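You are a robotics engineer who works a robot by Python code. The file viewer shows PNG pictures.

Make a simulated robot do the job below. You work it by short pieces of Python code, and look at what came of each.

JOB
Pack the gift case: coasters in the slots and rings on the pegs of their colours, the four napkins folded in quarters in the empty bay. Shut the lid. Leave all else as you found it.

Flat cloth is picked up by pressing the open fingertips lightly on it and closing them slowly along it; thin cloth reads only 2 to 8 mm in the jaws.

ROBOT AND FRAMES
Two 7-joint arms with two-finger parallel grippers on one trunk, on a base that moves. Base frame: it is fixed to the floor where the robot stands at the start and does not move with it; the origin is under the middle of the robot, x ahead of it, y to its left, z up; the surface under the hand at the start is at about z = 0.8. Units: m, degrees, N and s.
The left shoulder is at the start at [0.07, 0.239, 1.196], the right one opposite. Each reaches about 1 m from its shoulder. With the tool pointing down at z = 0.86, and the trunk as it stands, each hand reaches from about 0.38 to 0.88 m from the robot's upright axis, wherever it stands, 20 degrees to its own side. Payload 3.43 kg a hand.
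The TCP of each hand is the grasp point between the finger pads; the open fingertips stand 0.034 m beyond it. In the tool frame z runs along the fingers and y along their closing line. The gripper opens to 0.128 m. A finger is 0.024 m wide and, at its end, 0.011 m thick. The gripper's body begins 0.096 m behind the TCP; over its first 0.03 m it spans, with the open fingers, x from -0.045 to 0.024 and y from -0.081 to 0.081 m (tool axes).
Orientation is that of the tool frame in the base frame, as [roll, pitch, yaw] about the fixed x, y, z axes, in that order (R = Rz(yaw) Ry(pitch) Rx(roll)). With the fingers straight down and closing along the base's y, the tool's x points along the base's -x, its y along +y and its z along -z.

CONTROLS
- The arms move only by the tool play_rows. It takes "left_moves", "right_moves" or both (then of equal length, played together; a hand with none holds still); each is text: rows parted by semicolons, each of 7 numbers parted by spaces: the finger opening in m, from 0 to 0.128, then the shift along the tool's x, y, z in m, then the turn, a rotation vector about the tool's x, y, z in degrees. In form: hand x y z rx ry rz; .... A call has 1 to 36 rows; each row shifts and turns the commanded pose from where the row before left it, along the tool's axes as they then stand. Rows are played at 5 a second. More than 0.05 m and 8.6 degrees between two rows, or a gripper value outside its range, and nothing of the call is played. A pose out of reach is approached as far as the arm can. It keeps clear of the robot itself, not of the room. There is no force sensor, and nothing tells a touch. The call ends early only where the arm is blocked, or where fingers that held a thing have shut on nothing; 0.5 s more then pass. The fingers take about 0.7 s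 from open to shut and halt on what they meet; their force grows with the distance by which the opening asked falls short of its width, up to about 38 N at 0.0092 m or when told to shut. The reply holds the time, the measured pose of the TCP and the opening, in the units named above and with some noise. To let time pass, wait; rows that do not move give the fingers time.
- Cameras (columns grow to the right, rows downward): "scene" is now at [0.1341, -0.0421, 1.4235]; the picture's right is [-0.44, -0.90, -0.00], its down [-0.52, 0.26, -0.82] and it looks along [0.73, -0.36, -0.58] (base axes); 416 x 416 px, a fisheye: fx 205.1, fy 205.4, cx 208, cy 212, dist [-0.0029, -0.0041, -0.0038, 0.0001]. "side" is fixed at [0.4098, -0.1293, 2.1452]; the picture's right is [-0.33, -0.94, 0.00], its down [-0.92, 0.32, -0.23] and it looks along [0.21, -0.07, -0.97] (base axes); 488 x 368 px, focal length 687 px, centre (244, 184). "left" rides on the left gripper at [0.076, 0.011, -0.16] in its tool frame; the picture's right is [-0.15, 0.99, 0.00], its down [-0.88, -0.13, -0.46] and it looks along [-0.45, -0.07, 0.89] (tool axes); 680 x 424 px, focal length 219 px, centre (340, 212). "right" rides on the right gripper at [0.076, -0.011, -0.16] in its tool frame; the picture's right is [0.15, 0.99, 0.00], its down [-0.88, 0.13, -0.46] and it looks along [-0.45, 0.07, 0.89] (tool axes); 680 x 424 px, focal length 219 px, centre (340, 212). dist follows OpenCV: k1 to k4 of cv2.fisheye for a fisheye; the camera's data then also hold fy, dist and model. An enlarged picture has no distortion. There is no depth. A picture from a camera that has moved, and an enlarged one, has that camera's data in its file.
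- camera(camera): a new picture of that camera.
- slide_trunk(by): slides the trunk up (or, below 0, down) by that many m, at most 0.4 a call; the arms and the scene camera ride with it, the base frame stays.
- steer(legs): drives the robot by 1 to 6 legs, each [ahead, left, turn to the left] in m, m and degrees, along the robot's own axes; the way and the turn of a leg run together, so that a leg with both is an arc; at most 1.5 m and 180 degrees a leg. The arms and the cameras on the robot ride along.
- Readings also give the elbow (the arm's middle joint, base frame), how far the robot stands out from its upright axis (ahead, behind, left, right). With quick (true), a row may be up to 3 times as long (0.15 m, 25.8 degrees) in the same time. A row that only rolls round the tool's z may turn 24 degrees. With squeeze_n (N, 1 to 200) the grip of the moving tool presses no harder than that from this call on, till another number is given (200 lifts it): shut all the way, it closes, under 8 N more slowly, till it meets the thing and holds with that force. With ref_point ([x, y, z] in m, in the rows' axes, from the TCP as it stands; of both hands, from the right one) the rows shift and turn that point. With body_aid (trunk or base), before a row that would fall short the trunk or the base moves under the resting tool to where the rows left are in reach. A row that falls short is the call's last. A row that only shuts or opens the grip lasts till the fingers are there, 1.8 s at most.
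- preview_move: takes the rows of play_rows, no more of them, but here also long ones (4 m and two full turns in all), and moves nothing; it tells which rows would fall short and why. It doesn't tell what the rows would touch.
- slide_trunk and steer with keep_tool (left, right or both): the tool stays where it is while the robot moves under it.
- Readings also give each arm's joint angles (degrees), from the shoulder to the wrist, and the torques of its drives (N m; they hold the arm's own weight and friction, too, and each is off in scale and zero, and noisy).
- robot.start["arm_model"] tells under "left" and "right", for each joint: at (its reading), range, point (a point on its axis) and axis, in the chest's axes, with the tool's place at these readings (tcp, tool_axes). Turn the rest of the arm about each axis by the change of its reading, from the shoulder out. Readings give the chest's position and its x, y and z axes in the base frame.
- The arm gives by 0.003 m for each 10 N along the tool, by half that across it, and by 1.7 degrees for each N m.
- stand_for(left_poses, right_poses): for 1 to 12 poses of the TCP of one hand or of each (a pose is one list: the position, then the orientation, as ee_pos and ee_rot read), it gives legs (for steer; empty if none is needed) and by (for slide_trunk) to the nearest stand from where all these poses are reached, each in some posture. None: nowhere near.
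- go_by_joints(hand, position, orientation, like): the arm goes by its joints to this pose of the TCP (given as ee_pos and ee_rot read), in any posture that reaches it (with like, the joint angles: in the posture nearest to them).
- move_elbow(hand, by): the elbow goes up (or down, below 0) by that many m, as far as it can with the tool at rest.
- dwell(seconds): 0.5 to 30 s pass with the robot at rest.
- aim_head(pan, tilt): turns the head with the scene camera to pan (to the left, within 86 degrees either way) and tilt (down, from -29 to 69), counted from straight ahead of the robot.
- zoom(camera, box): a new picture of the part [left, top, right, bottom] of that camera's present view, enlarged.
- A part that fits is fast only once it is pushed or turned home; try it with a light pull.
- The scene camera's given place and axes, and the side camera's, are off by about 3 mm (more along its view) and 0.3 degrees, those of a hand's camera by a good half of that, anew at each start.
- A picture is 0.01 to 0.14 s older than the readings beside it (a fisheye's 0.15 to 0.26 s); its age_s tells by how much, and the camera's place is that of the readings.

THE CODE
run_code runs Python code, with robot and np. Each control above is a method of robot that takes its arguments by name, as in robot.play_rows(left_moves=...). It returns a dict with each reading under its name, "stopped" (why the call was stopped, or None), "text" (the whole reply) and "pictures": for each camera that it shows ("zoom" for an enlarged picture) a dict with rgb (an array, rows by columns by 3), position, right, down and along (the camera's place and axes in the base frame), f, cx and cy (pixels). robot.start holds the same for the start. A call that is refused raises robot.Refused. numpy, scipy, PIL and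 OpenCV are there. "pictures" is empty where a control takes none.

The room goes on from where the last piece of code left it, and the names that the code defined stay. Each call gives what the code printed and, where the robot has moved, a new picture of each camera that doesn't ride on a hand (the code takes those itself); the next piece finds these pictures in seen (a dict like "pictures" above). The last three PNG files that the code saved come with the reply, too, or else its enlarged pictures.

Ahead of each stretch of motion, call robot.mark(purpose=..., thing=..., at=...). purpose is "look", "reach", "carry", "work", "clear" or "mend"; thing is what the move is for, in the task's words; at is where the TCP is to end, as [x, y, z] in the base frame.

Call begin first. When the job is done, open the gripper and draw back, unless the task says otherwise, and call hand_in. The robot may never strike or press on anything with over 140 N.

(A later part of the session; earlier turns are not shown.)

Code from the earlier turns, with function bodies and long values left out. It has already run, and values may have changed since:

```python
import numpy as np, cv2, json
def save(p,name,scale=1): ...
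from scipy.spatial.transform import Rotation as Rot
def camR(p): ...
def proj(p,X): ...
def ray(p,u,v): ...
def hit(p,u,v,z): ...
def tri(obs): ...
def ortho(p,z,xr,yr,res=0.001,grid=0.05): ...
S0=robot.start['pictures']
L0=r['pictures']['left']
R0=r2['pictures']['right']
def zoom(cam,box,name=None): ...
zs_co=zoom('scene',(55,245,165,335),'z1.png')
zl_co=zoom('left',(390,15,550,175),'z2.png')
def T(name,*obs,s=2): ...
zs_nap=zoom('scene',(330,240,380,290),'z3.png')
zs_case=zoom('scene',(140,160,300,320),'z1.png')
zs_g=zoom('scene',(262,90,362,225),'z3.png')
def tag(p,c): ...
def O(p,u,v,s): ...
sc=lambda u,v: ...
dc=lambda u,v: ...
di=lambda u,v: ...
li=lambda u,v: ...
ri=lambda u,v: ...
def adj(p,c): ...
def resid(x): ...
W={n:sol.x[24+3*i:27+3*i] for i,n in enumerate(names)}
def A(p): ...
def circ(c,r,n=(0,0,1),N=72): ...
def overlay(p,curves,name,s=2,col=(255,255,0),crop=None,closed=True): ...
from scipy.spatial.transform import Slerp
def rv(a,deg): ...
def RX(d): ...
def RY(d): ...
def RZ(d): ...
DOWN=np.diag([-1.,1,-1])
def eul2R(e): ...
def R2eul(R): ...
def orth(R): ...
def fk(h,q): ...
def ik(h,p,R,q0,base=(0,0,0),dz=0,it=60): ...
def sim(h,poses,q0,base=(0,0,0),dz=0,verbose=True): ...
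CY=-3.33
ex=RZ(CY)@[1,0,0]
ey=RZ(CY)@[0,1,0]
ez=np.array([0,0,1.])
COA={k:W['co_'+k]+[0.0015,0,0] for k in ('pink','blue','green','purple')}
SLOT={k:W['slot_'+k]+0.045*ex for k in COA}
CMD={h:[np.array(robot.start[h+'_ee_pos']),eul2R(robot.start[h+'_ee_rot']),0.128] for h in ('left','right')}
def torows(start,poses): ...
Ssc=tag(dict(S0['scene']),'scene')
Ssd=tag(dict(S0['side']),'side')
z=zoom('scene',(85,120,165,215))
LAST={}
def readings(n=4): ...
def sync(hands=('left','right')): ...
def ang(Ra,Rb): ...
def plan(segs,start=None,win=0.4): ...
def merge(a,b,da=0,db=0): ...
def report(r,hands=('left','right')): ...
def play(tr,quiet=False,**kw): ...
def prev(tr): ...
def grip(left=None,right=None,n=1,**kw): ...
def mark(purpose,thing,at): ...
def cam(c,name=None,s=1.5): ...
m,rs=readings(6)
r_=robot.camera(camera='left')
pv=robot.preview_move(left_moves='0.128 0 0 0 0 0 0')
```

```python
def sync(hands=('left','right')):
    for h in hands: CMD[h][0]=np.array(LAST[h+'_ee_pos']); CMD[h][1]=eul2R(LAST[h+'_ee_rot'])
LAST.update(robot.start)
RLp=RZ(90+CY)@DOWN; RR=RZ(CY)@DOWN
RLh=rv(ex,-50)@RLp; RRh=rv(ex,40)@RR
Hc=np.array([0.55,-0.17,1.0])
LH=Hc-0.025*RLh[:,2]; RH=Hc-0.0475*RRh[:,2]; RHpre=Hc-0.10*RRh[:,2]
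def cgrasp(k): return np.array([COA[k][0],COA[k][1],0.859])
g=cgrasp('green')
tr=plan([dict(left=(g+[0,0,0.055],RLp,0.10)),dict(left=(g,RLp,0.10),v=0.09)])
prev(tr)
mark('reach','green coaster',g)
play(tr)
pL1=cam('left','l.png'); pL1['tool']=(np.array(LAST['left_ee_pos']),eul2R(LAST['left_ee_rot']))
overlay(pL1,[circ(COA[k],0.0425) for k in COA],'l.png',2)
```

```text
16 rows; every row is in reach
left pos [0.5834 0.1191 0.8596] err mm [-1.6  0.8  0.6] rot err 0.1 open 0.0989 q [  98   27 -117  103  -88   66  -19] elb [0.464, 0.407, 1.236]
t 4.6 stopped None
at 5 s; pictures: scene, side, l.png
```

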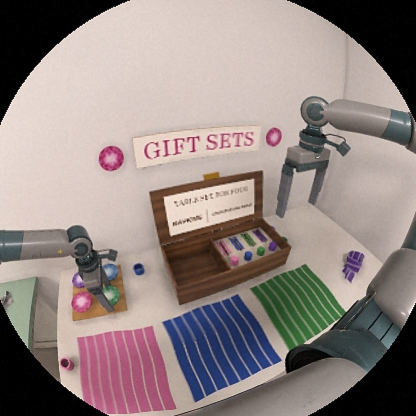

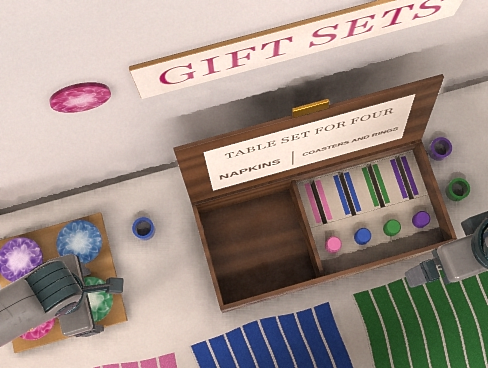

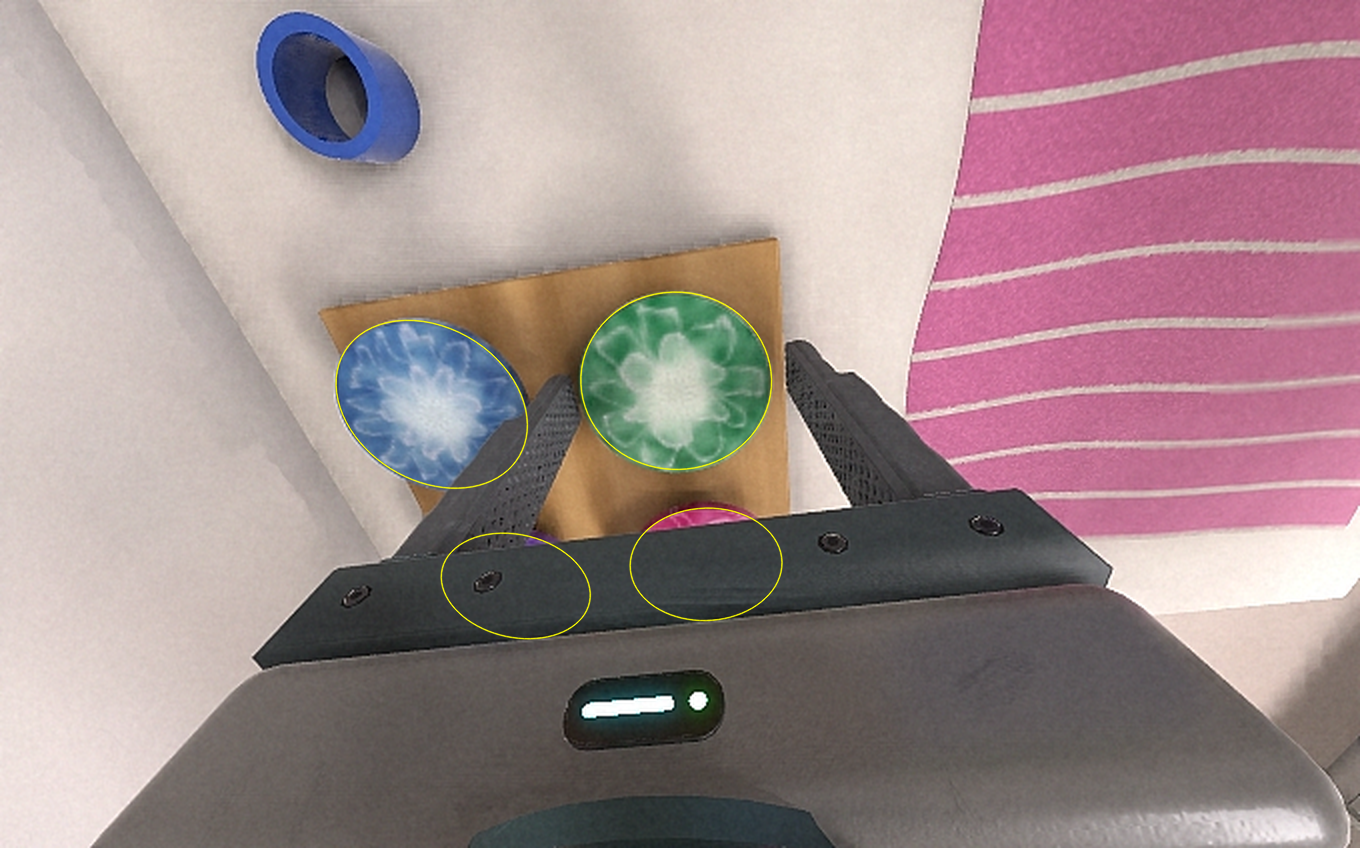

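```python
sync(['left'])
grip(left=0.07,squeeze_n=25)
qlike,e,el=ik('right',RHpre,RRh,[100,45,-98,110,96,-70,40],it=150); print(qlike.round(),e,el)
mark('reach','green coaster',RHpre)
r=robot.go_by_joints(hand='right',position=[float(a) for a in RHpre],orientation=[float(a) for a in R2eul(RRh)],like=[float(a) for a in qlike])
CMD['right']=[RHpre.copy(),RRh,0.128]; report(r)
```

```text
left pos [0.5834 0.1192 0.8599] err mm [0.  0.1 0.3] rot err 0.2 open 0.0845 q [  98   27 -117  103  -88   66  -19] elb [0.464, 0.406, 1.236]
t 5.7 stopped None
[ 97.  64. -90. 111. 122. -65.  46.] 3.0346582084927017e-06 [ 0.28666335 -0.60998408  1.22455228]
left pos [0.5835 0.1189 0.8598] err mm [ 0.1 -0.2  0.2] rot err 0.2 open 0.0845 q [  98   27 -117  103  -88   66  -19] elb [0.464, 0.406, 1.236]
right pos [ 0.5467 -0.2346  1.0763] err mm [ 0.4 -0.4 -0.3] rot err 0.3 open 0.128 q [ 95  64 -86 112 121 -66  47] elb [0.285, -0.611, 1.216]
t 11.5 stopped None
at 11 s; pictures: scene, side
```

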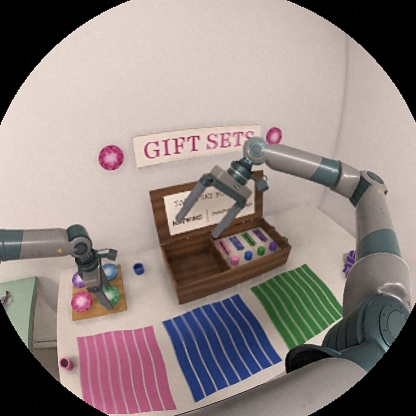

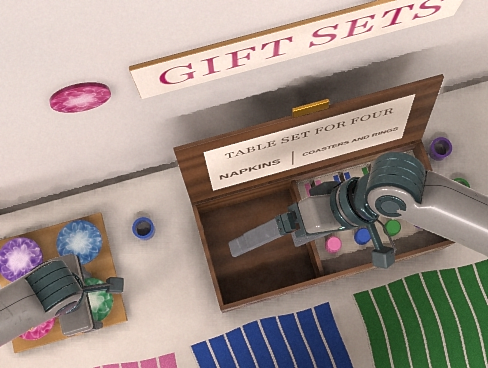

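```python
sync(['right'])
def to_handover():
    p=CMD['left'][0]
    return [dict(left=(p+[0,0,0.04],),v=0.15),dict(left=(LH*0.55+p*0.45+[0,0,0.05],rv(ex,-27)@RLp)),dict(left=(LH,RLh))]
segs=to_handover(); segs[1]['right']=(RHpre,RRh,0.03)
tr=plan(segs); prev(tr)
mark('carry','green coaster',LH)
play(tr)
pR=cam('right'); pL=cam('left')
def toolpose(h): return np.array(LAST[h+'_ee_pos']),eul2R(LAST[h+'_ee_rot'])
p_,R_=toolpose('left'); c_=p_+R_@[0,0,0.0228]
cs=[circ(c_,0.0425,R_[:,2]),circ(c_+0.006*R_[:,2],0.0425,R_[:,2])]
overlay(pL,cs,'l.png',2); zR=zoom('right',(260,110,430,240)); overlay(zR,cs,'r.png',1.5)
```

```text
10 rows; every row is in reach
left pos [ 0.5509 -0.1511  1.0169] err mm [-0.2 -0.2  0.8] rot err 0.3 open 0.0845 q [ 90  21 -94 103 -77  38 -18] elb [0.483, 0.359, 1.195]
right pos [ 0.5461 -0.2339  1.0767] err mm [-0.2  0.3  0.1] rot err 0.5 open 0.0301 q [ 95  64 -86 112 121 -66  47] elb [0.285, -0.611, 1.217]
t 14.0 stopped None
at 14 s; pictures: scene, side, l.png, r.png
```

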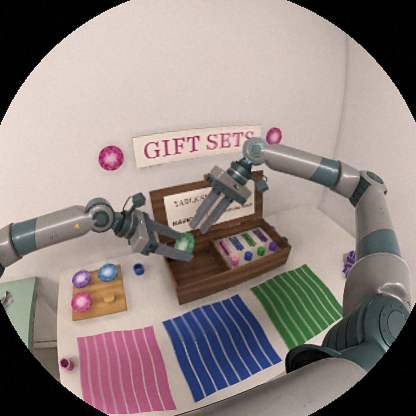

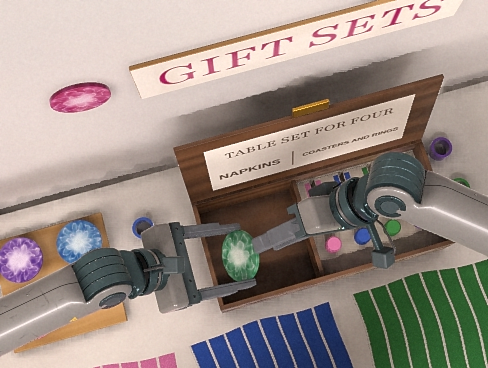

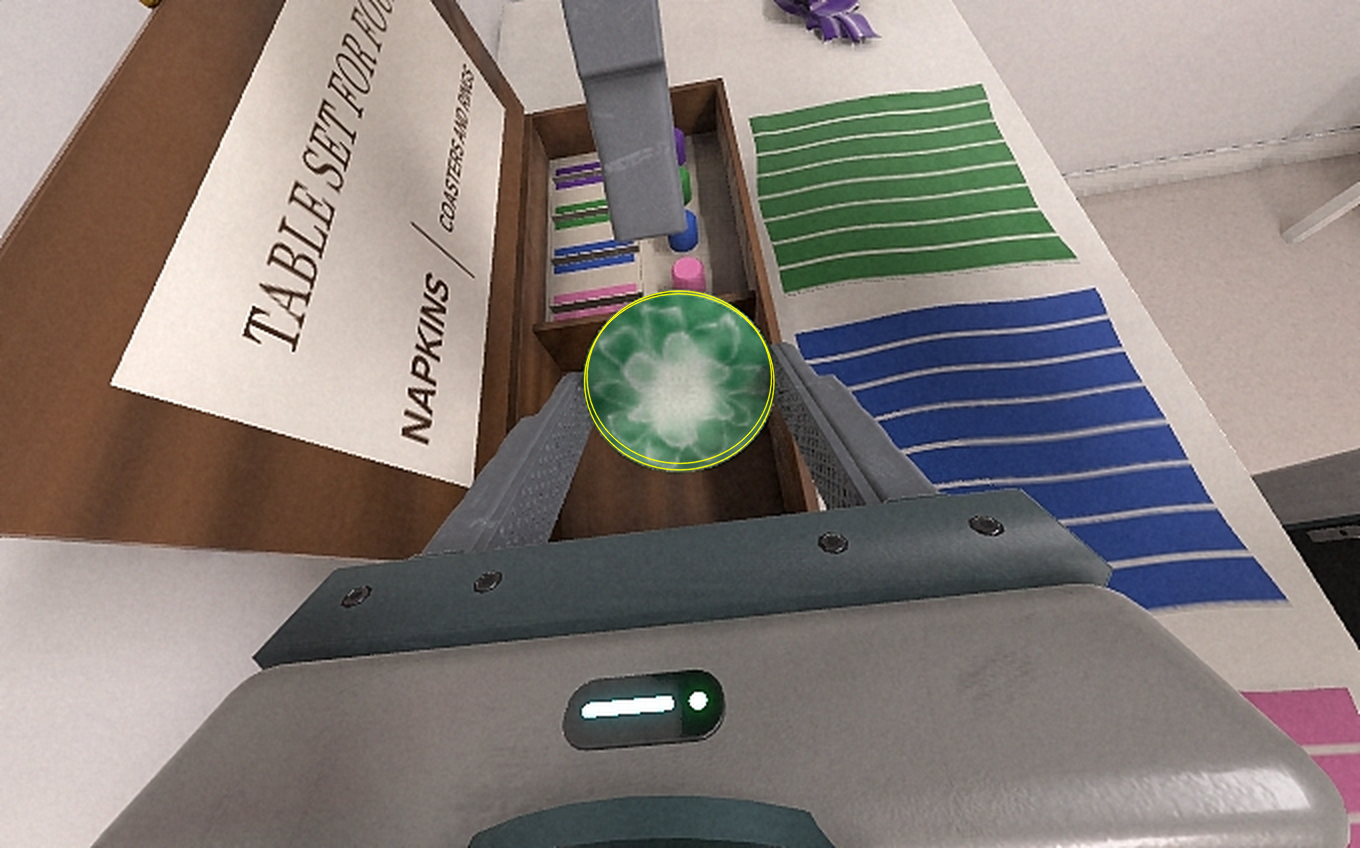

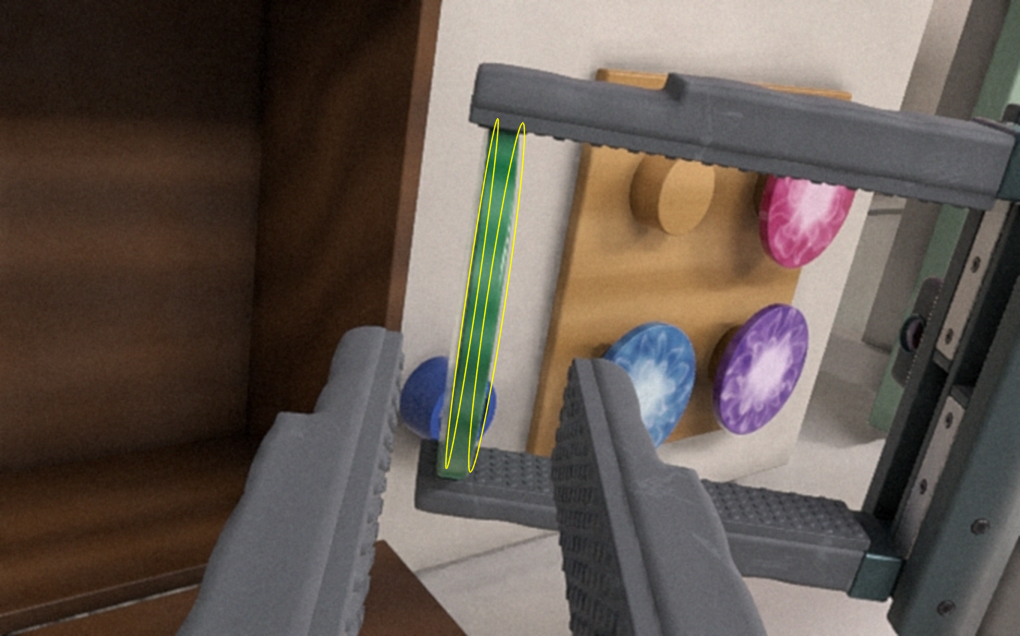

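```python
LOFF=0.0262
def handover(name):
    p_,R_=toolpose('left'); c=p_+R_@[0,0,LOFF]
    t=c-0.0475*RRh[:,2]
    mark('reach',name,t)
    play(plan([dict(right=(t,RRh,0.03),v=0.11)]),quiet=True)
    grip(right=0.0,squeeze_n=30)
    assert 0.002<LAST['right_opening']<0.01
    mark('clear',name,CMD['left'][0])
    grip(left=0.10)
handover('green coaster')
zR=zoom('right',(260,110,430,240),'r.png'); pL=cam('left','l.png')
```

```text
right pos [ 0.5476 -0.2014  1.0365] err mm [-0.2  0.2  0.1] rot err 0.3 open 0.0058 q [ 91  61 -88 114 116 -61  50] elb [0.305, -0.599, 1.203]
t 16.8 stopped None
left pos [ 0.5512 -0.1512  1.0168] err mm [ 0.1 -0.3  0.7] rot err 0.3 open 0.0995 q [ 90  21 -94 103 -77  37 -18] elb [0.482, 0.36, 1.193]
t 17.5 stopped None
at 18 s; pictures: scene, side, r.png, l.png
```

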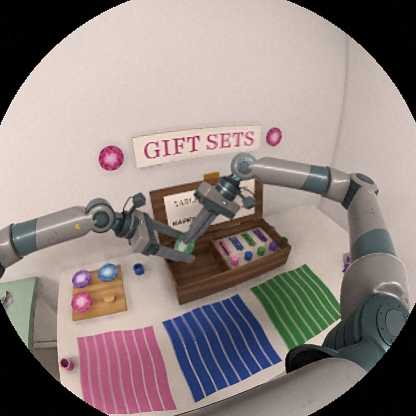

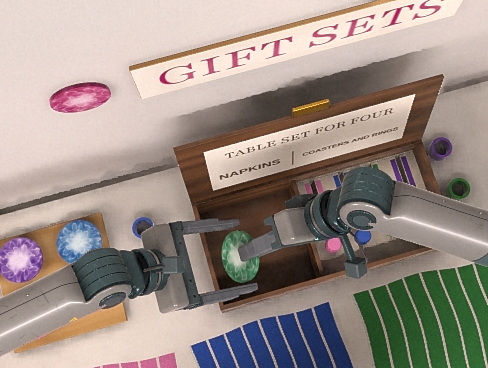

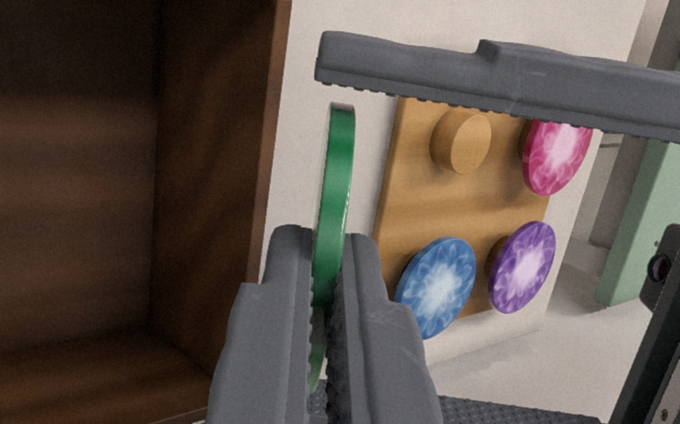

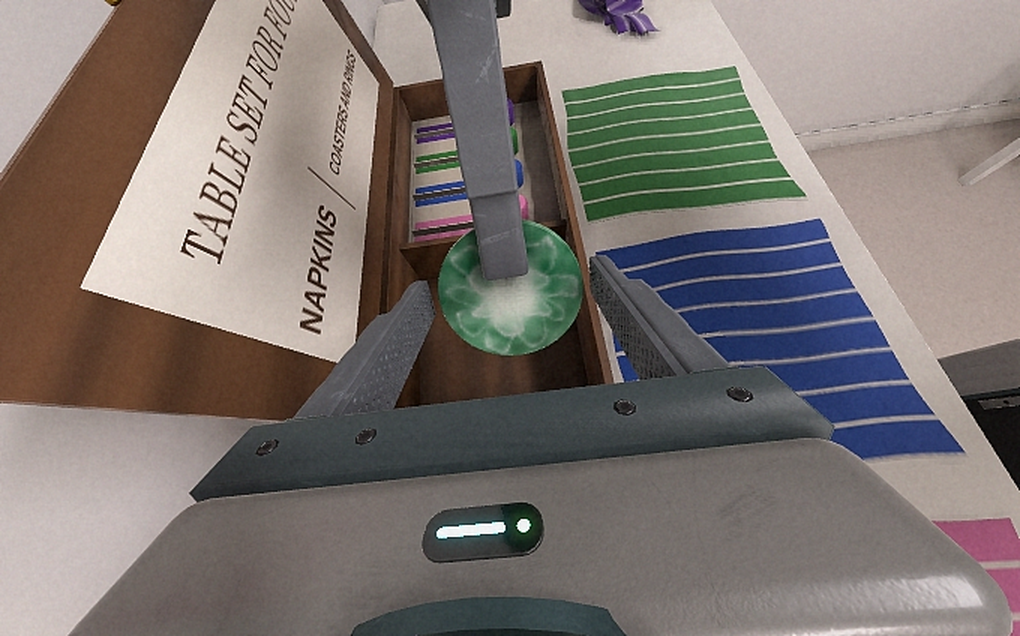

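```python
def right_to_slot(k,dy=0.0):
    s=SLOT[k]+dy*ey; p=CMD['right'][0]
    return plan([dict(right=(p-0.015*RRh[:,2],),v=0.15),dict(right=([s[0]-0.004,s[1]+0.005,1.015],RR)),dict(right=([s[0],s[1],0.952],RR),v=0.1)])
def left_to_coaster(k):
    g=cgrasp(k); p=CMD['left'][0]
    return plan([dict(left=(p-0.03*RLh[:,2],),v=0.15),dict(left=(g+[0,0,0.06],RLp,0.10)),dict(left=(g,RLp,0.10),v=0.09)])
sync()
tr=merge(right_to_slot('green'),left_to_coaster('pink'))
prev(tr)
mark('carry','green coaster',[SLOT['green'][0],SLOT['green'][1],0.897])
play(tr)
def slotcurves(k,w=0.0095,l=0.09):
    s=SLOT[k]; return [np.array([s+a*l/2*ex+b*w/2*ey for a,b in ((-1,-1),(1,-1),(1,1),(-1,1))])]
def heldcurves():
    p_,R_=toolpose('right'); c=p_+0.0475*R_[:,2]
    return [circ(c+s*0.003*R_[:,1],0.0425,R_[:,1]) for s in (-1,1)]
zR=zoom('right',(280,110,400,220)); save(zR,'r0.png',2)
overlay(zR,heldcurves()+slotcurves('green')+slotcurves('blue')+slotcurves('purple'),'r.png',2)
pR=cam('right','r1.png')
```

```text
15 rows; every row is in reach
right pos [ 0.6113 -0.4696  0.9533] err mm [-0.6 -1.4  1.3] rot err 0.3 open 0.0058 q [ 96  62 -99  92  92 -86  33] elb [0.297, -0.604, 1.214]
left pos [0.5903 0.2293 0.859 ] err mm [-0.7  1.1 -0. ] rot err 0.1 open 0.0995 q [  97   40 -116  105  -90   68  -30] elb [0.415, 0.494, 1.222]
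t 21.0 stopped None
at 21 s; pictures: scene, side, r0.png, r.png, r1.png
```

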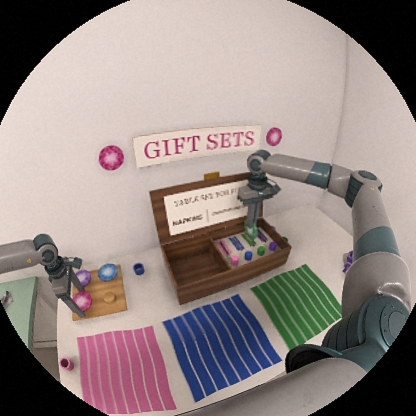

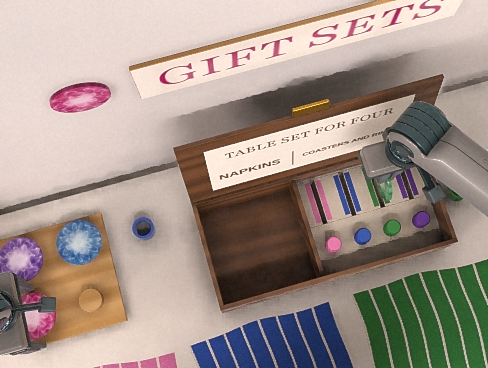

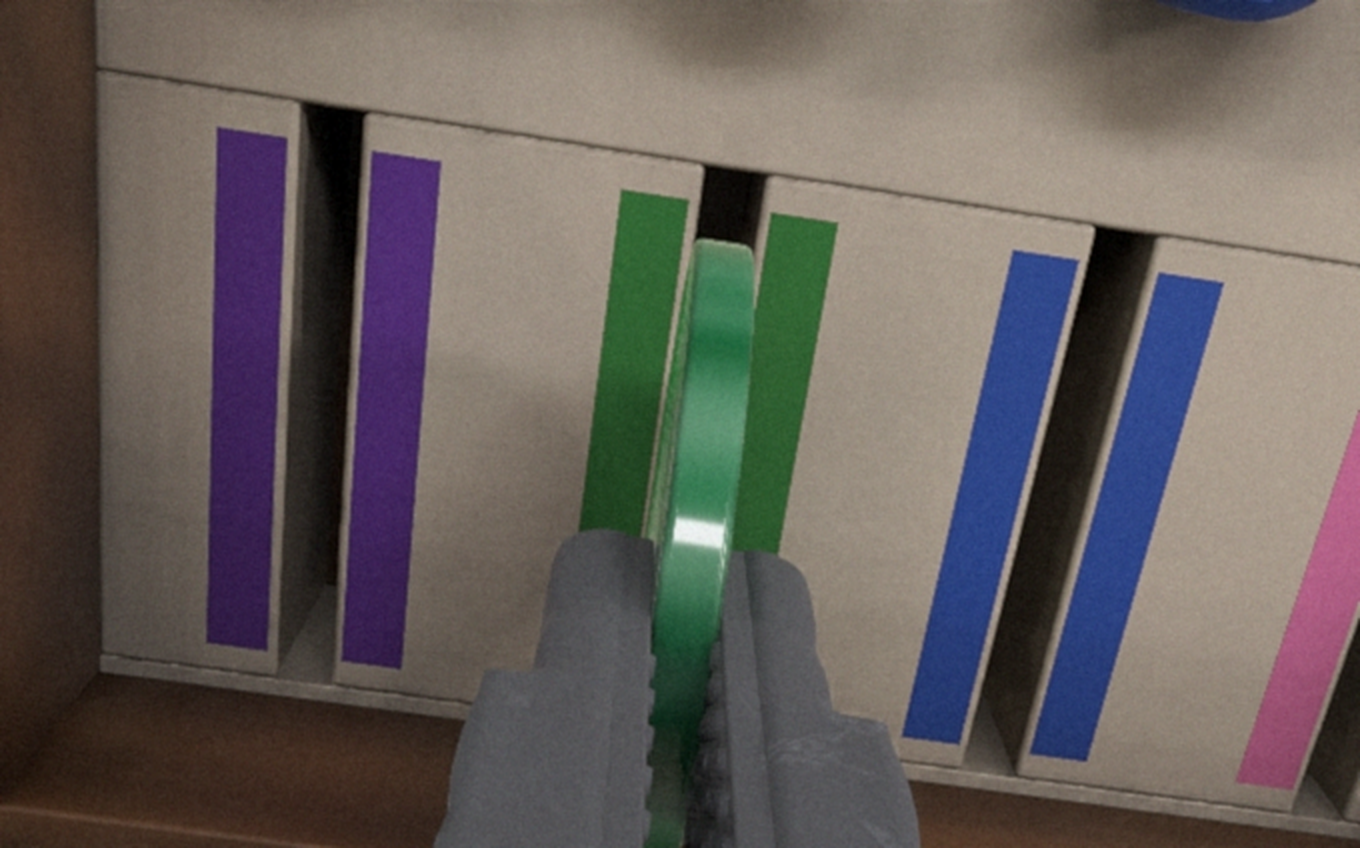

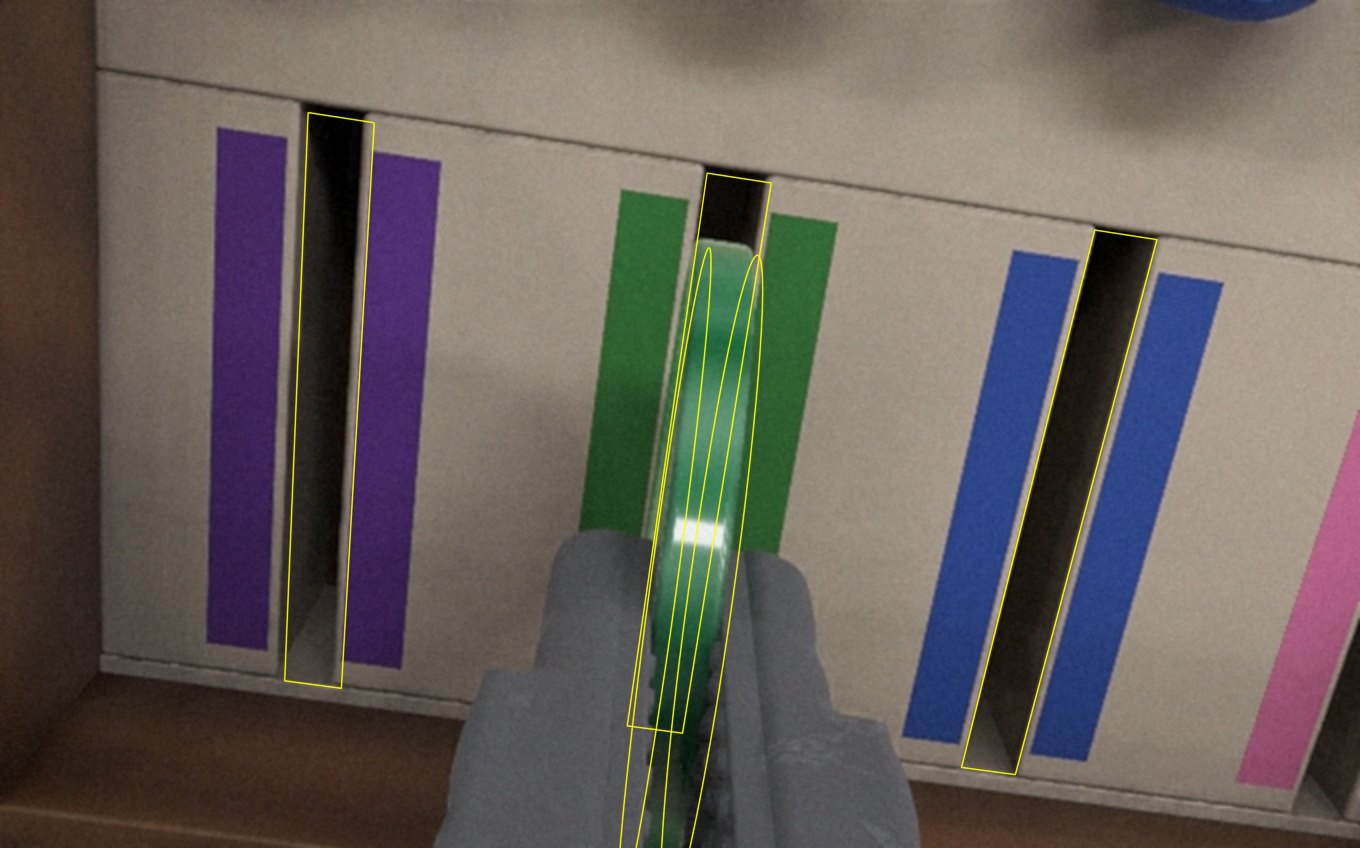

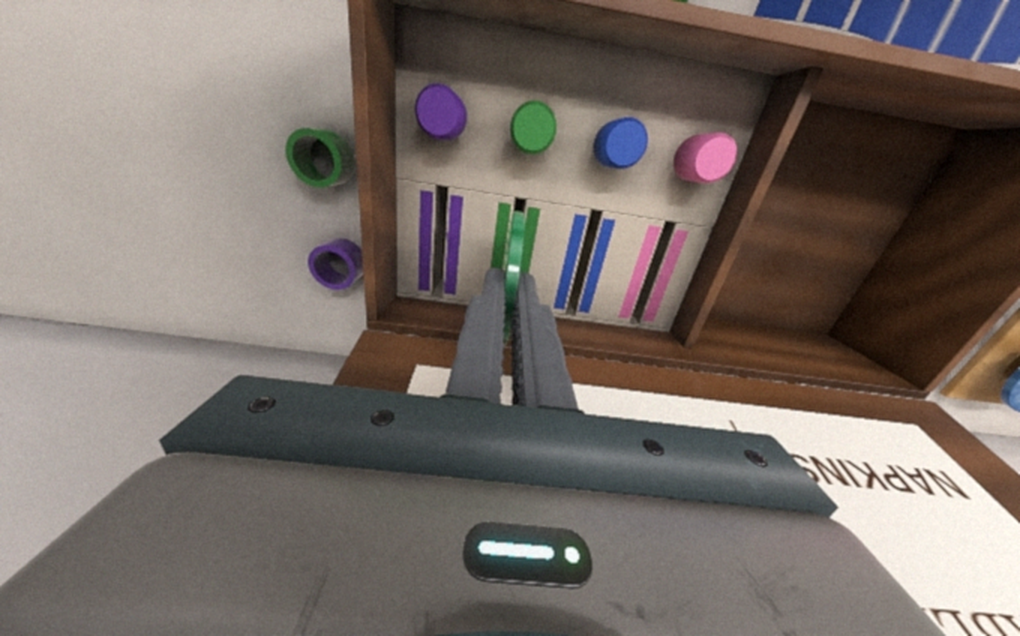

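```python
def hitplane(p,u,v,X0,n):
    d=ray(p,u,v); o=np.asarray(p['position']); return o+d*np.dot(X0-o,n)/np.dot(d,n)
C0=W['box_fr_top']*[1,1,0]
def cf(X): X=np.asarray(X)-C0; return np.array([X@ex,X@ey,X[2]])
def wf(a,b,z): return C0+a*ex+b*ey+z*ez
for k in SLOT: print(k,'model',np.round(cf(SLOT[k]),4))
for n,(u,v) in dict(pu_near=(334,108),gr_near=(735,171),bl_near=(1126,231),pu_far=(305,677),bl_far=(991,769)).items(): print(n,np.round(cf(hit(zR,u/2,v/2,0.8525)),4))
print('slot floor',cf(hitplane(zR,331/2,586/2,SLOT['purple']+0.045*ex,ex)))
p_,R_=toolpose('right'); c=p_+0.0475*R_[:,2]; print('coaster told',cf(c))
for (u,v) in ((724,246),(718,350),(700,532)):
    d=ray(zR,u/2,v/2); o=np.asarray(zR['position']); ts=np.linspace(0.1,0.3,2001); P=o+ts[:,None]*d; rr=np.linalg.norm(np.cross(P-c,R_[:,1]),axis=1)
    i=np.argmax(rr<0.0425) if (rr<0.0425).any() else np.argmin(rr); print(np.round(cf(P[i]),4),rr[i], np.round(R_.T@(P[i]-p_),4))
print('mount',R_.T@(zR['position']-p_))
```

```text
pink model [0.1494 0.2159 0.8524]
blue model [0.1494 0.1576 0.852 ]
green model [0.1497 0.0995 0.8525]
purple model [0.1498 0.0415 0.8524]
pu_near [0.1036 0.0405 0.8525]
gr_near [0.1038 0.0988 0.8525]
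bl_near [0.1038 0.1573 0.8525]
pu_far [0.1935 0.0402 0.8525]
bl_far [0.1937 0.1578 0.8525]
slot floor [0.19480413 0.03614899 0.80746712]
coaster told [0.14929933 0.09795024 0.90580058]
[0.1069 0.0967 0.8989] 0.04296079678578917 [ 0.0424 -0.0012  0.0542]
[0.113  0.0965 0.9279] 0.04248867333569216 [ 0.0362 -0.0016  0.0253]
[0.1287 0.0968 0.9429] 0.04240220384252206 [ 0.0205 -0.0013  0.0104]
mount [ 0.07652139 -0.01164766 -0.1595284 ]
at 21 s; pictures: none, as the robot has not moved
```

```python
sync()
p=CMD['right'][0]+0.0021*ey-0.0003*ex
tr=plan([dict(right=([p[0],p[1],0.948],RR),T=0.35),dict(right=([p[0],p[1],0.8995],RR),v=0.055)])
mark('carry','green coaster',[p[0],p[1],0.8995])
play(tr)
print(LAST['right_joint torques'])
zR=zoom('right',(280,130,400,240)); overlay(zR,heldcurves(),'r.png',2)
pL=cam('left'); overlay(pL,[circ(COA[k],0.0425) for k in COA],'l.png',1.5)
```

```text
right pos [ 0.6115 -0.4666  0.8996] err mm [0.4 0.9 0.1] rot err 0.3 open 0.0058 q [  91   62 -100   92   90  -81   33] elb [0.301, -0.601, 1.192]
t 23.2 stopped None
[20.39, -0.3, 10.98, -0.61, -0.05, 0.14, 0.09]
at 23 s; pictures: scene, side, r.png, l.png
```

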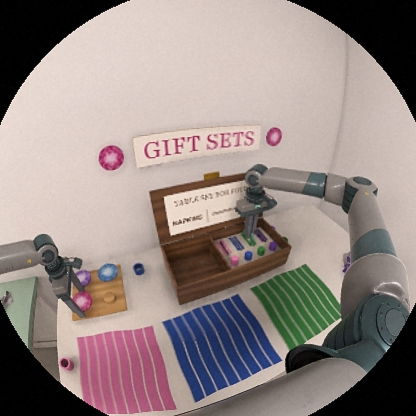

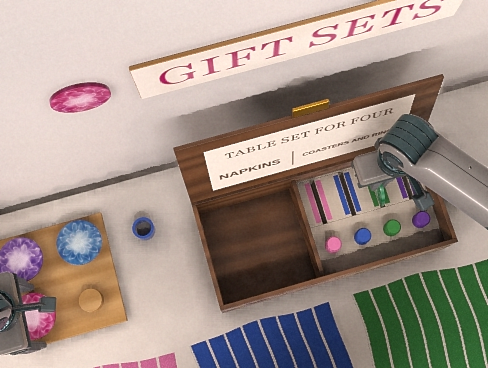

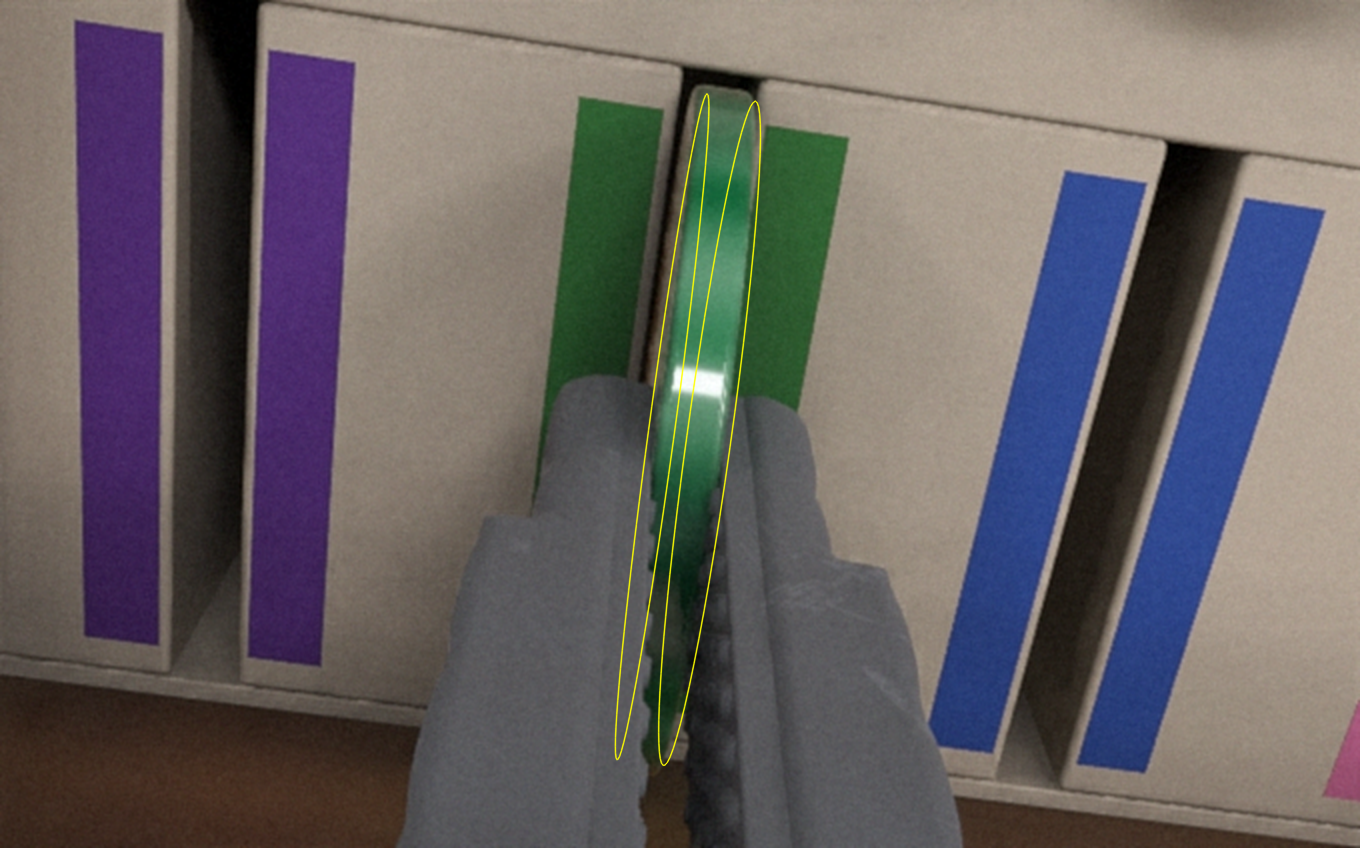

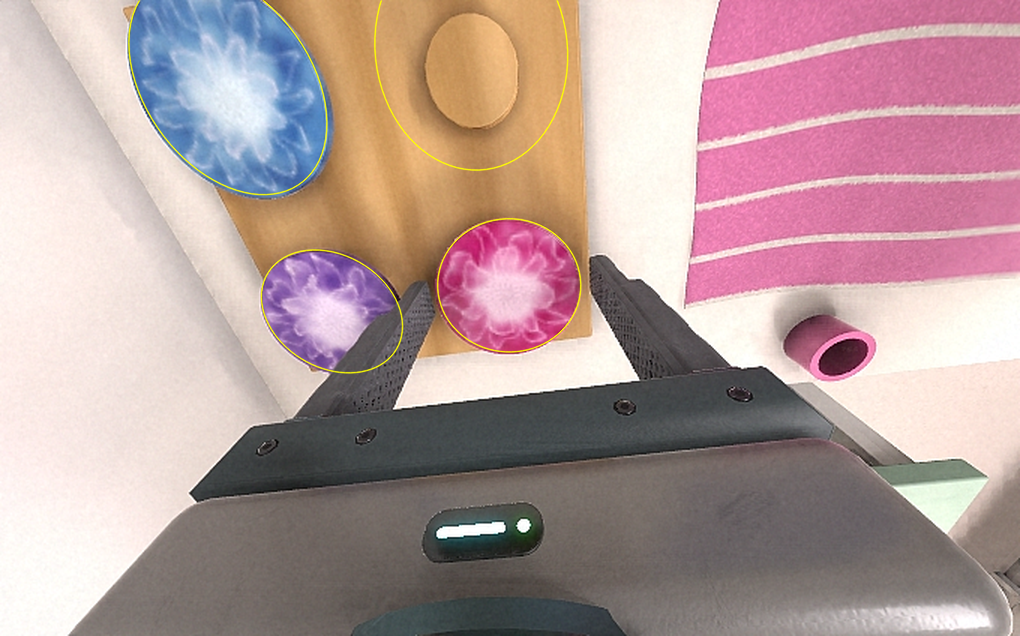

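```python
pL_pink=pL
sync(['right'])
def release_and_next(done,nxt,o=0.02):
    mark('clear',done+' coaster',RHpre)
    grip(right=o,quiet=True)
    mark('reach',nxt+' coaster',CMD['left'][0])
    grip(left=0.07,squeeze_n=25)
    assert 0.08<LAST['left_opening']<0.088
    global LOFF
    LOFF=LAST['left_ee_pos'][2]-0.8337
    p=CMD['right'][0]
    a=plan([dict(right=(p+[0,0,0.06],RR,o),v=0.16),dict(right=(RHpre,RRh,0.03))])
    b=plan(to_handover())
    tr=merge(a,b,db=max(0,len(a['right'])-len(b['left'])+1))
    mark('carry',nxt+' coaster',LH)
    play(tr)
release_and_next('green','pink')
def check_handover():
    p_,R_=toolpose('left'); c_=p_+R_@[0,0,LOFF]
    cs=[circ(c_+s*0.003*R_[:,2],0.0425,R_[:,2]) for s in (-1,1)]
    zR=zoom('right',(260,110,430,240)); overlay(zR,cs,'r.png',1.5)
check_handover()
z=zoom('side',(285,140,455,285),'z1.png')
```

```text
left pos [0.5907 0.2286 0.8594] err mm [ 0.4 -0.7  0.4] rot err 0.1 open 0.0854 q [  97   40 -116  104  -90   68  -30] elb [0.416, 0.493, 1.222]
t 25.2 stopped None
right pos [ 0.5459 -0.2349  1.0778] err mm [-0.4 -0.7  1.2] rot err 0.3 open 0.0298 q [ 94  64 -85 112 121 -66  48] elb [0.285, -0.611, 1.216]
left pos [ 0.551  -0.1511  1.0163] err mm [-0.1 -0.2  0.2] rot err 0.3 open 0.0854 q [ 90  21 -95 104 -78  37 -17] elb [0.482, 0.36, 1.197]
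t 28.2 stopped None
at 28 s; pictures: scene, side, r.png, z1.png
```

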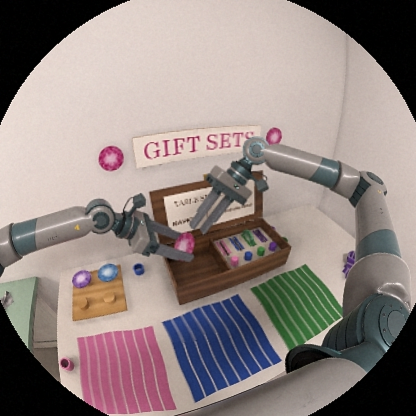

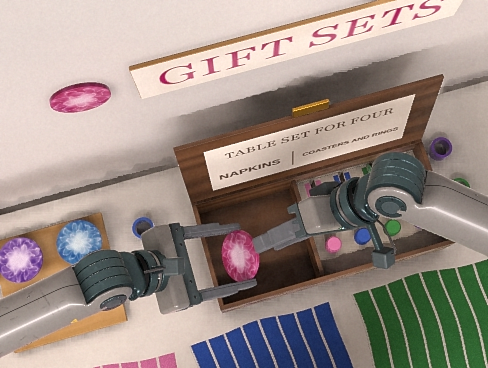

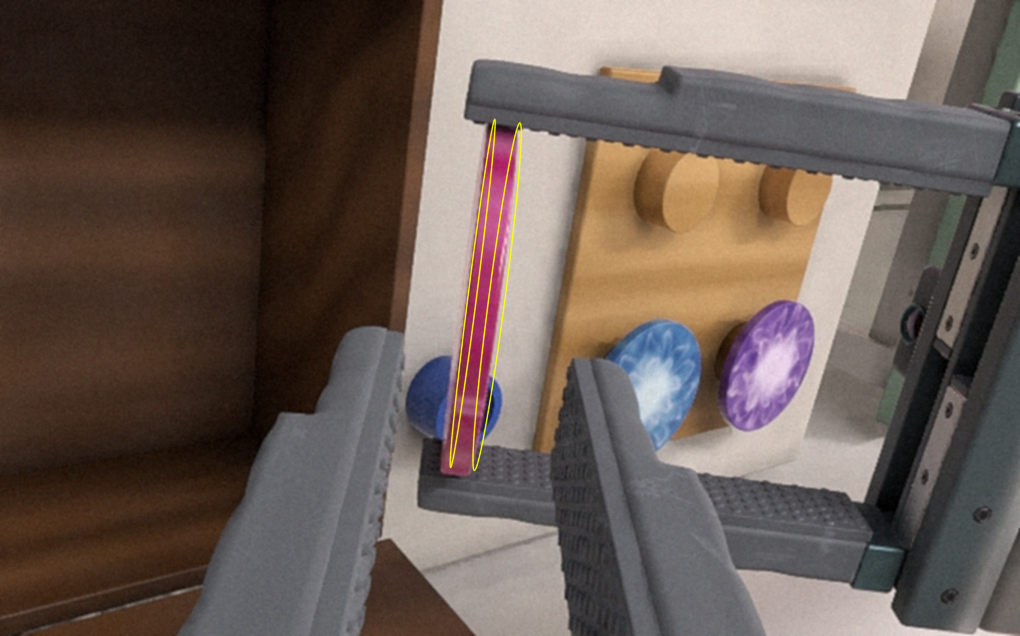

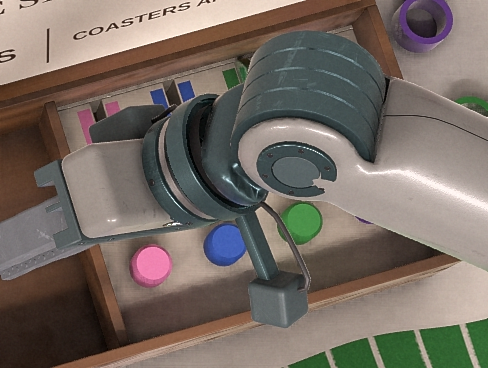

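```python
for k,b in dict(purple=0.0418,green=0.1002,blue=0.1588,pink=0.2173).items(): SLOT[k]=wf(0.1492,b,0.8525)
handover('pink coaster')
tr=merge(right_to_slot('pink'),left_to_coaster('blue'))
mark('carry','pink coaster',[SLOT['pink'][0],SLOT['pink'][1],0.9])
play(tr)
def slotview():
    global zR
    zR=zoom('right',(280,110,400,220))
    p_,R_=toolpose('right'); c=p_+0.0475*R_[:,2]-0.0012*R_[:,1]
    print('coaster told',np.round(cf(p_+0.0475*R_[:,2]),4))
    overlay(zR,[circ(c+s*0.003*R_[:,1],0.0425,R_[:,1]) for s in (-1,1)]+[a-0.0012*ey for k in SLOT for a in slotcurves(k)],'r.png',2)
slotview()
pL=cam('left'); overlay(pL,[circ(COA[k],0.0425) for k in COA],'l.png',1.5)
```

```text
right pos [ 0.5483 -0.2019  1.0368] err mm [ 0.1 -0.7  0.6] rot err 0.3 open 0.0058 q [ 92  61 -89 114 117 -60  50] elb [0.305, -0.599, 1.205]
t 31.0 stopped None
left pos [ 0.5519 -0.1518  1.0162] err mm [ 0.8 -0.9  0.1] rot err 0.2 open 0.1002 q [ 90  20 -94 103 -78  37 -17] elb [0.483, 0.359, 1.196]
t 31.6 stopped None
right pos [ 0.6177 -0.3515  0.9517] err mm [-0.6 -0.9 -0.3] rot err 0.2 open 0.0058 q [  97   53 -100   98   93  -84   48] elb [0.352, -0.563, 1.222]
left pos [0.6972 0.1062 0.8595] err mm [ 0.6 -0.8  0.5] rot err 0.1 open 0.1002 q [  94   19 -112   77  -82   70  -38] elb [0.484, 0.352, 1.208]
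t 34.6 stopped None
coaster told [0.1486 0.2163 0.9042]
at 35 s; pictures: scene, side, r.png, l.png
```

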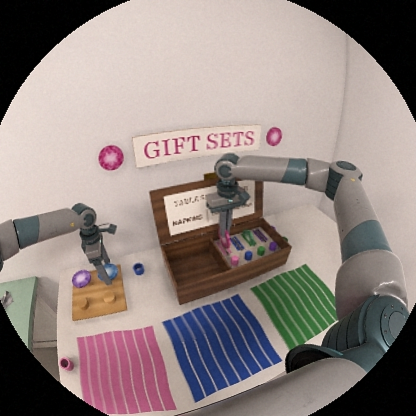

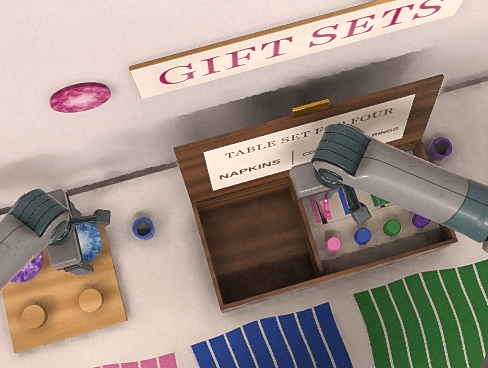

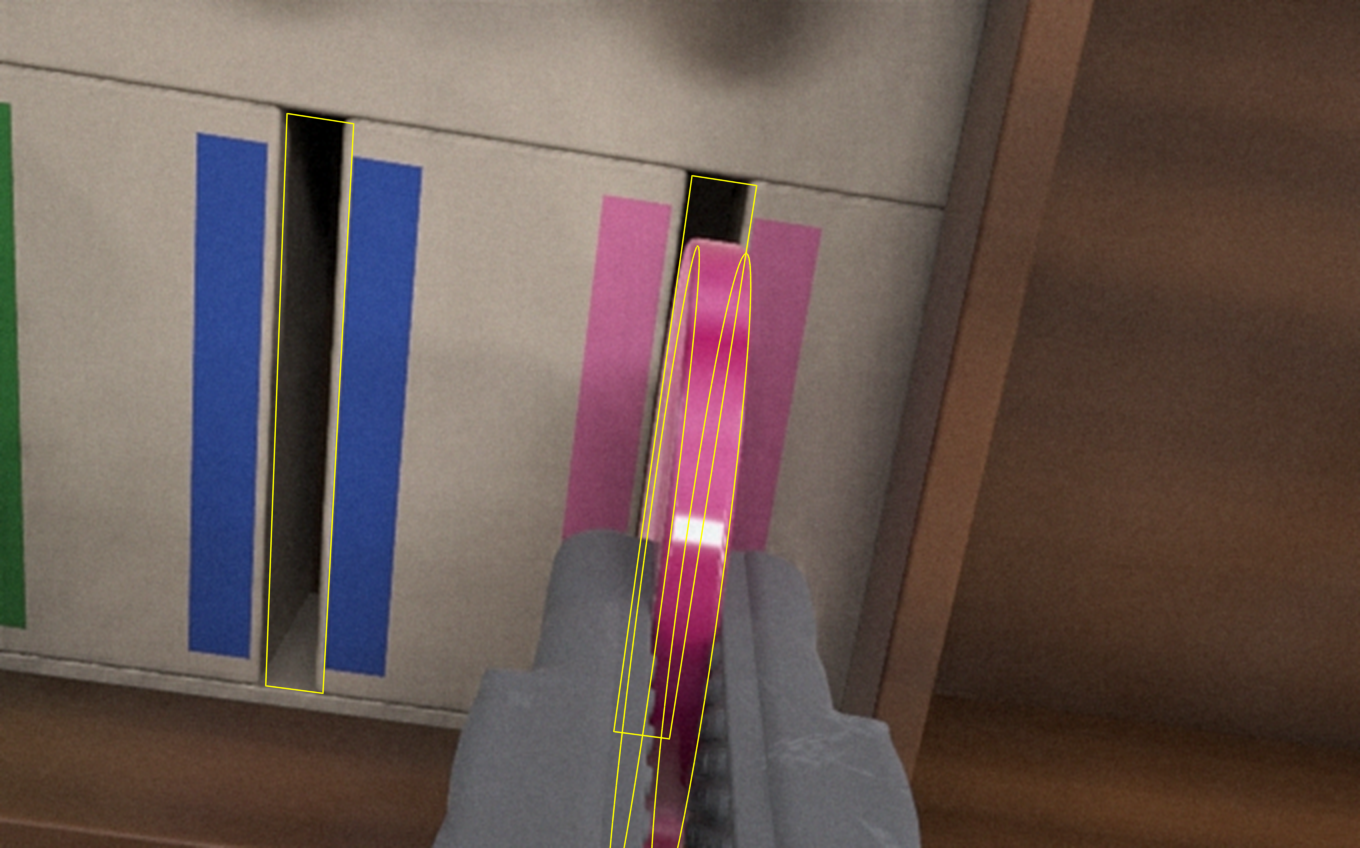

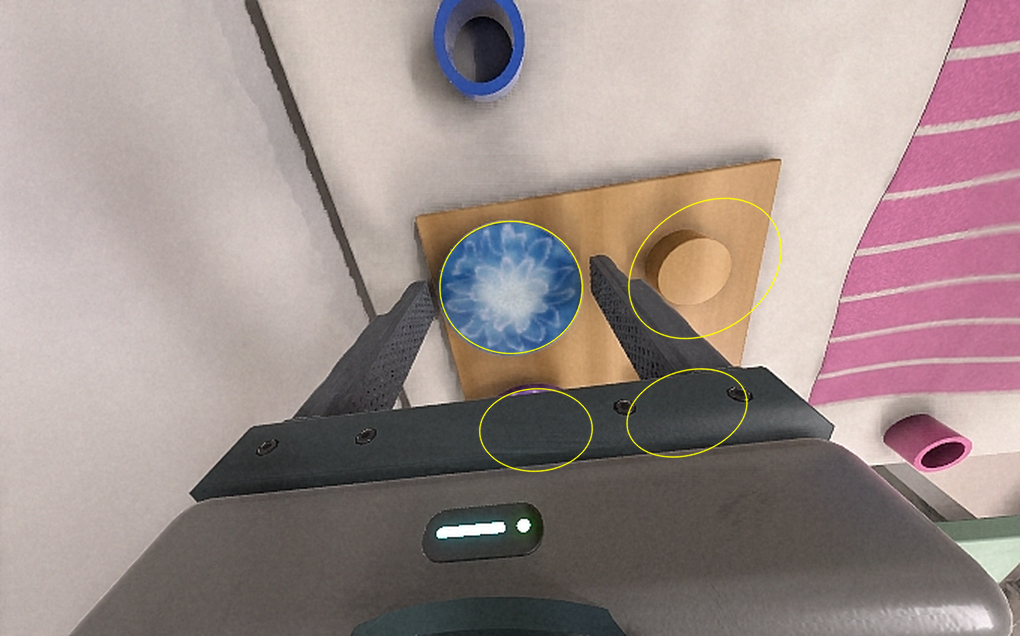

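```python
pL_blue=pL
def insert(k,dx=0,dy=0):
    p=CMD['right'][0]+dy*ey+dx*ex
    tr=plan([dict(right=([p[0],p[1],0.947],RR),T=0.2),dict(right=([p[0],p[1],0.8992],RR),v=0.06)])
    mark('carry',k+' coaster',[p[0],p[1],0.8992])
    play(tr); print(LAST['right_joint torques'])
    zR=zoom('right',(280,130,400,240)); save(zR,'r.png',1.2)
insert('pink',dx=0.0003)
```

```text
right pos [ 0.6181 -0.3516  0.9004] err mm [-0.5 -1.   1.2] rot err 0.2 open 0.0058 q [  92   53 -102   98   90  -79   48] elb [0.356, -0.56, 1.202]
t 36.3 stopped None
[21.09, -0.65, 10.3, -0.69, -0.05, 0.1, -0.05]
at 36 s; pictures: scene, side, r.png
```

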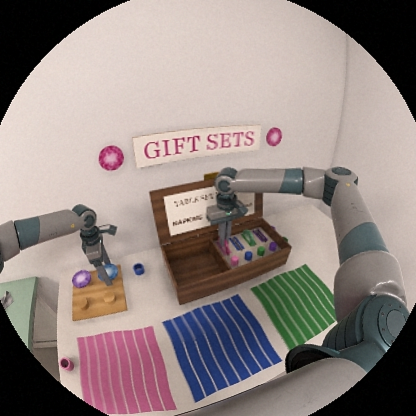

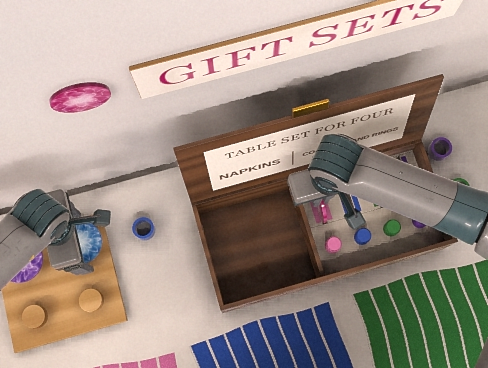

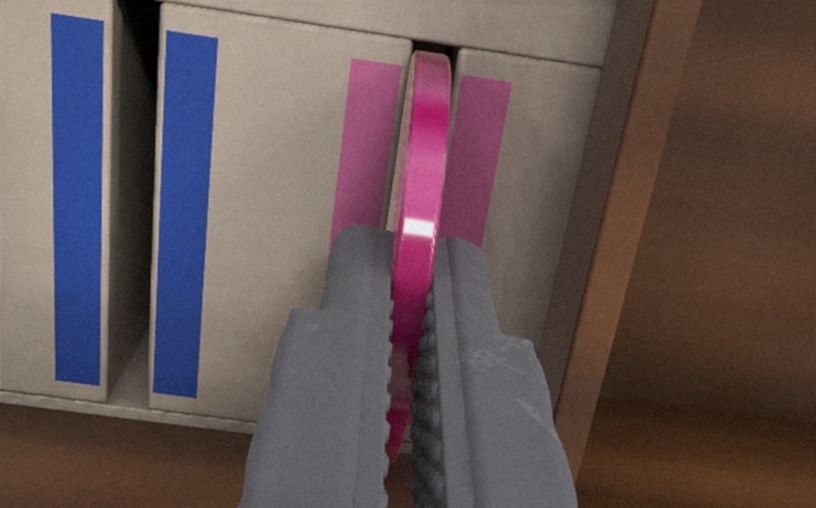

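```python
release_and_next('pink','blue')
check_handover()
import shutil; shutil.copy('r.png','r0.png')
handover('blue coaster')
tr=merge(right_to_slot('blue',dy=0.0003),left_to_coaster('purple'))
mark('carry','blue coaster',[SLOT['blue'][0],SLOT['blue'][1],0.9])
play(tr)
slotview()
pL=cam('left'); overlay(pL,[circ(COA[k],0.0425) for k in COA],'l.png',1.5)
```

```text
left pos [0.697  0.1063 0.8595] err mm [ 0.4 -0.7  0.5] rot err 0.0 open 0.0851 q [  93   19 -112   77  -82   70  -38] elb [0.485, 0.351, 1.208]
t 38.4 stopped None
right pos [ 0.5466 -0.235   1.0769] err mm [ 0.3 -0.8  0.3] rot err 0.3 open 0.0282 q [ 95  64 -86 112 121 -66  47] elb [0.285, -0.611, 1.217]
left pos [ 0.5512 -0.1519  1.0161] err mm [ 0.1 -1.   0. ] rot err 0.3 open 0.0851 q [ 90  21 -94 104 -78  37 -17] elb [0.482, 0.36, 1.193]
t 41.0 stopped None
right pos [ 0.5486 -0.2029  1.0364] err mm [ 0.2 -0.8  0.5] rot err 0.3 open 0.0058 q [ 91  61 -88 114 117 -60  50] elb [0.305, -0.599, 1.2029]
t 43.8 stopped None
left pos [ 0.5513 -0.1518  1.0161] err mm [ 0.2 -0.9  0. ] rot err 0.4 open 0.1002 q [ 90  20 -94 103 -78  38 -17] elb [0.483, 0.359, 1.194]
t 44.4 stopped None
right pos [ 0.6147 -0.4093  0.9517] err mm [-0.2 -0.6 -0.3] rot err 0.3 open 0.0058 q [  96   58 -100   96   93  -85   41] elb [0.323, -0.586, 1.219]
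left pos [0.7015 0.2227 0.8597] err mm [-0.  -0.1  0.7] rot err 0.2 open 0.1002 q [  93   31 -110   79  -84   71  -46] elb [0.452, 0.435, 1.202]
t 47.8 stopped None
coaster told [0.1489 0.1586 0.9042]
at 48 s; pictures: scene, side, r0.png, r.png, l.png
```

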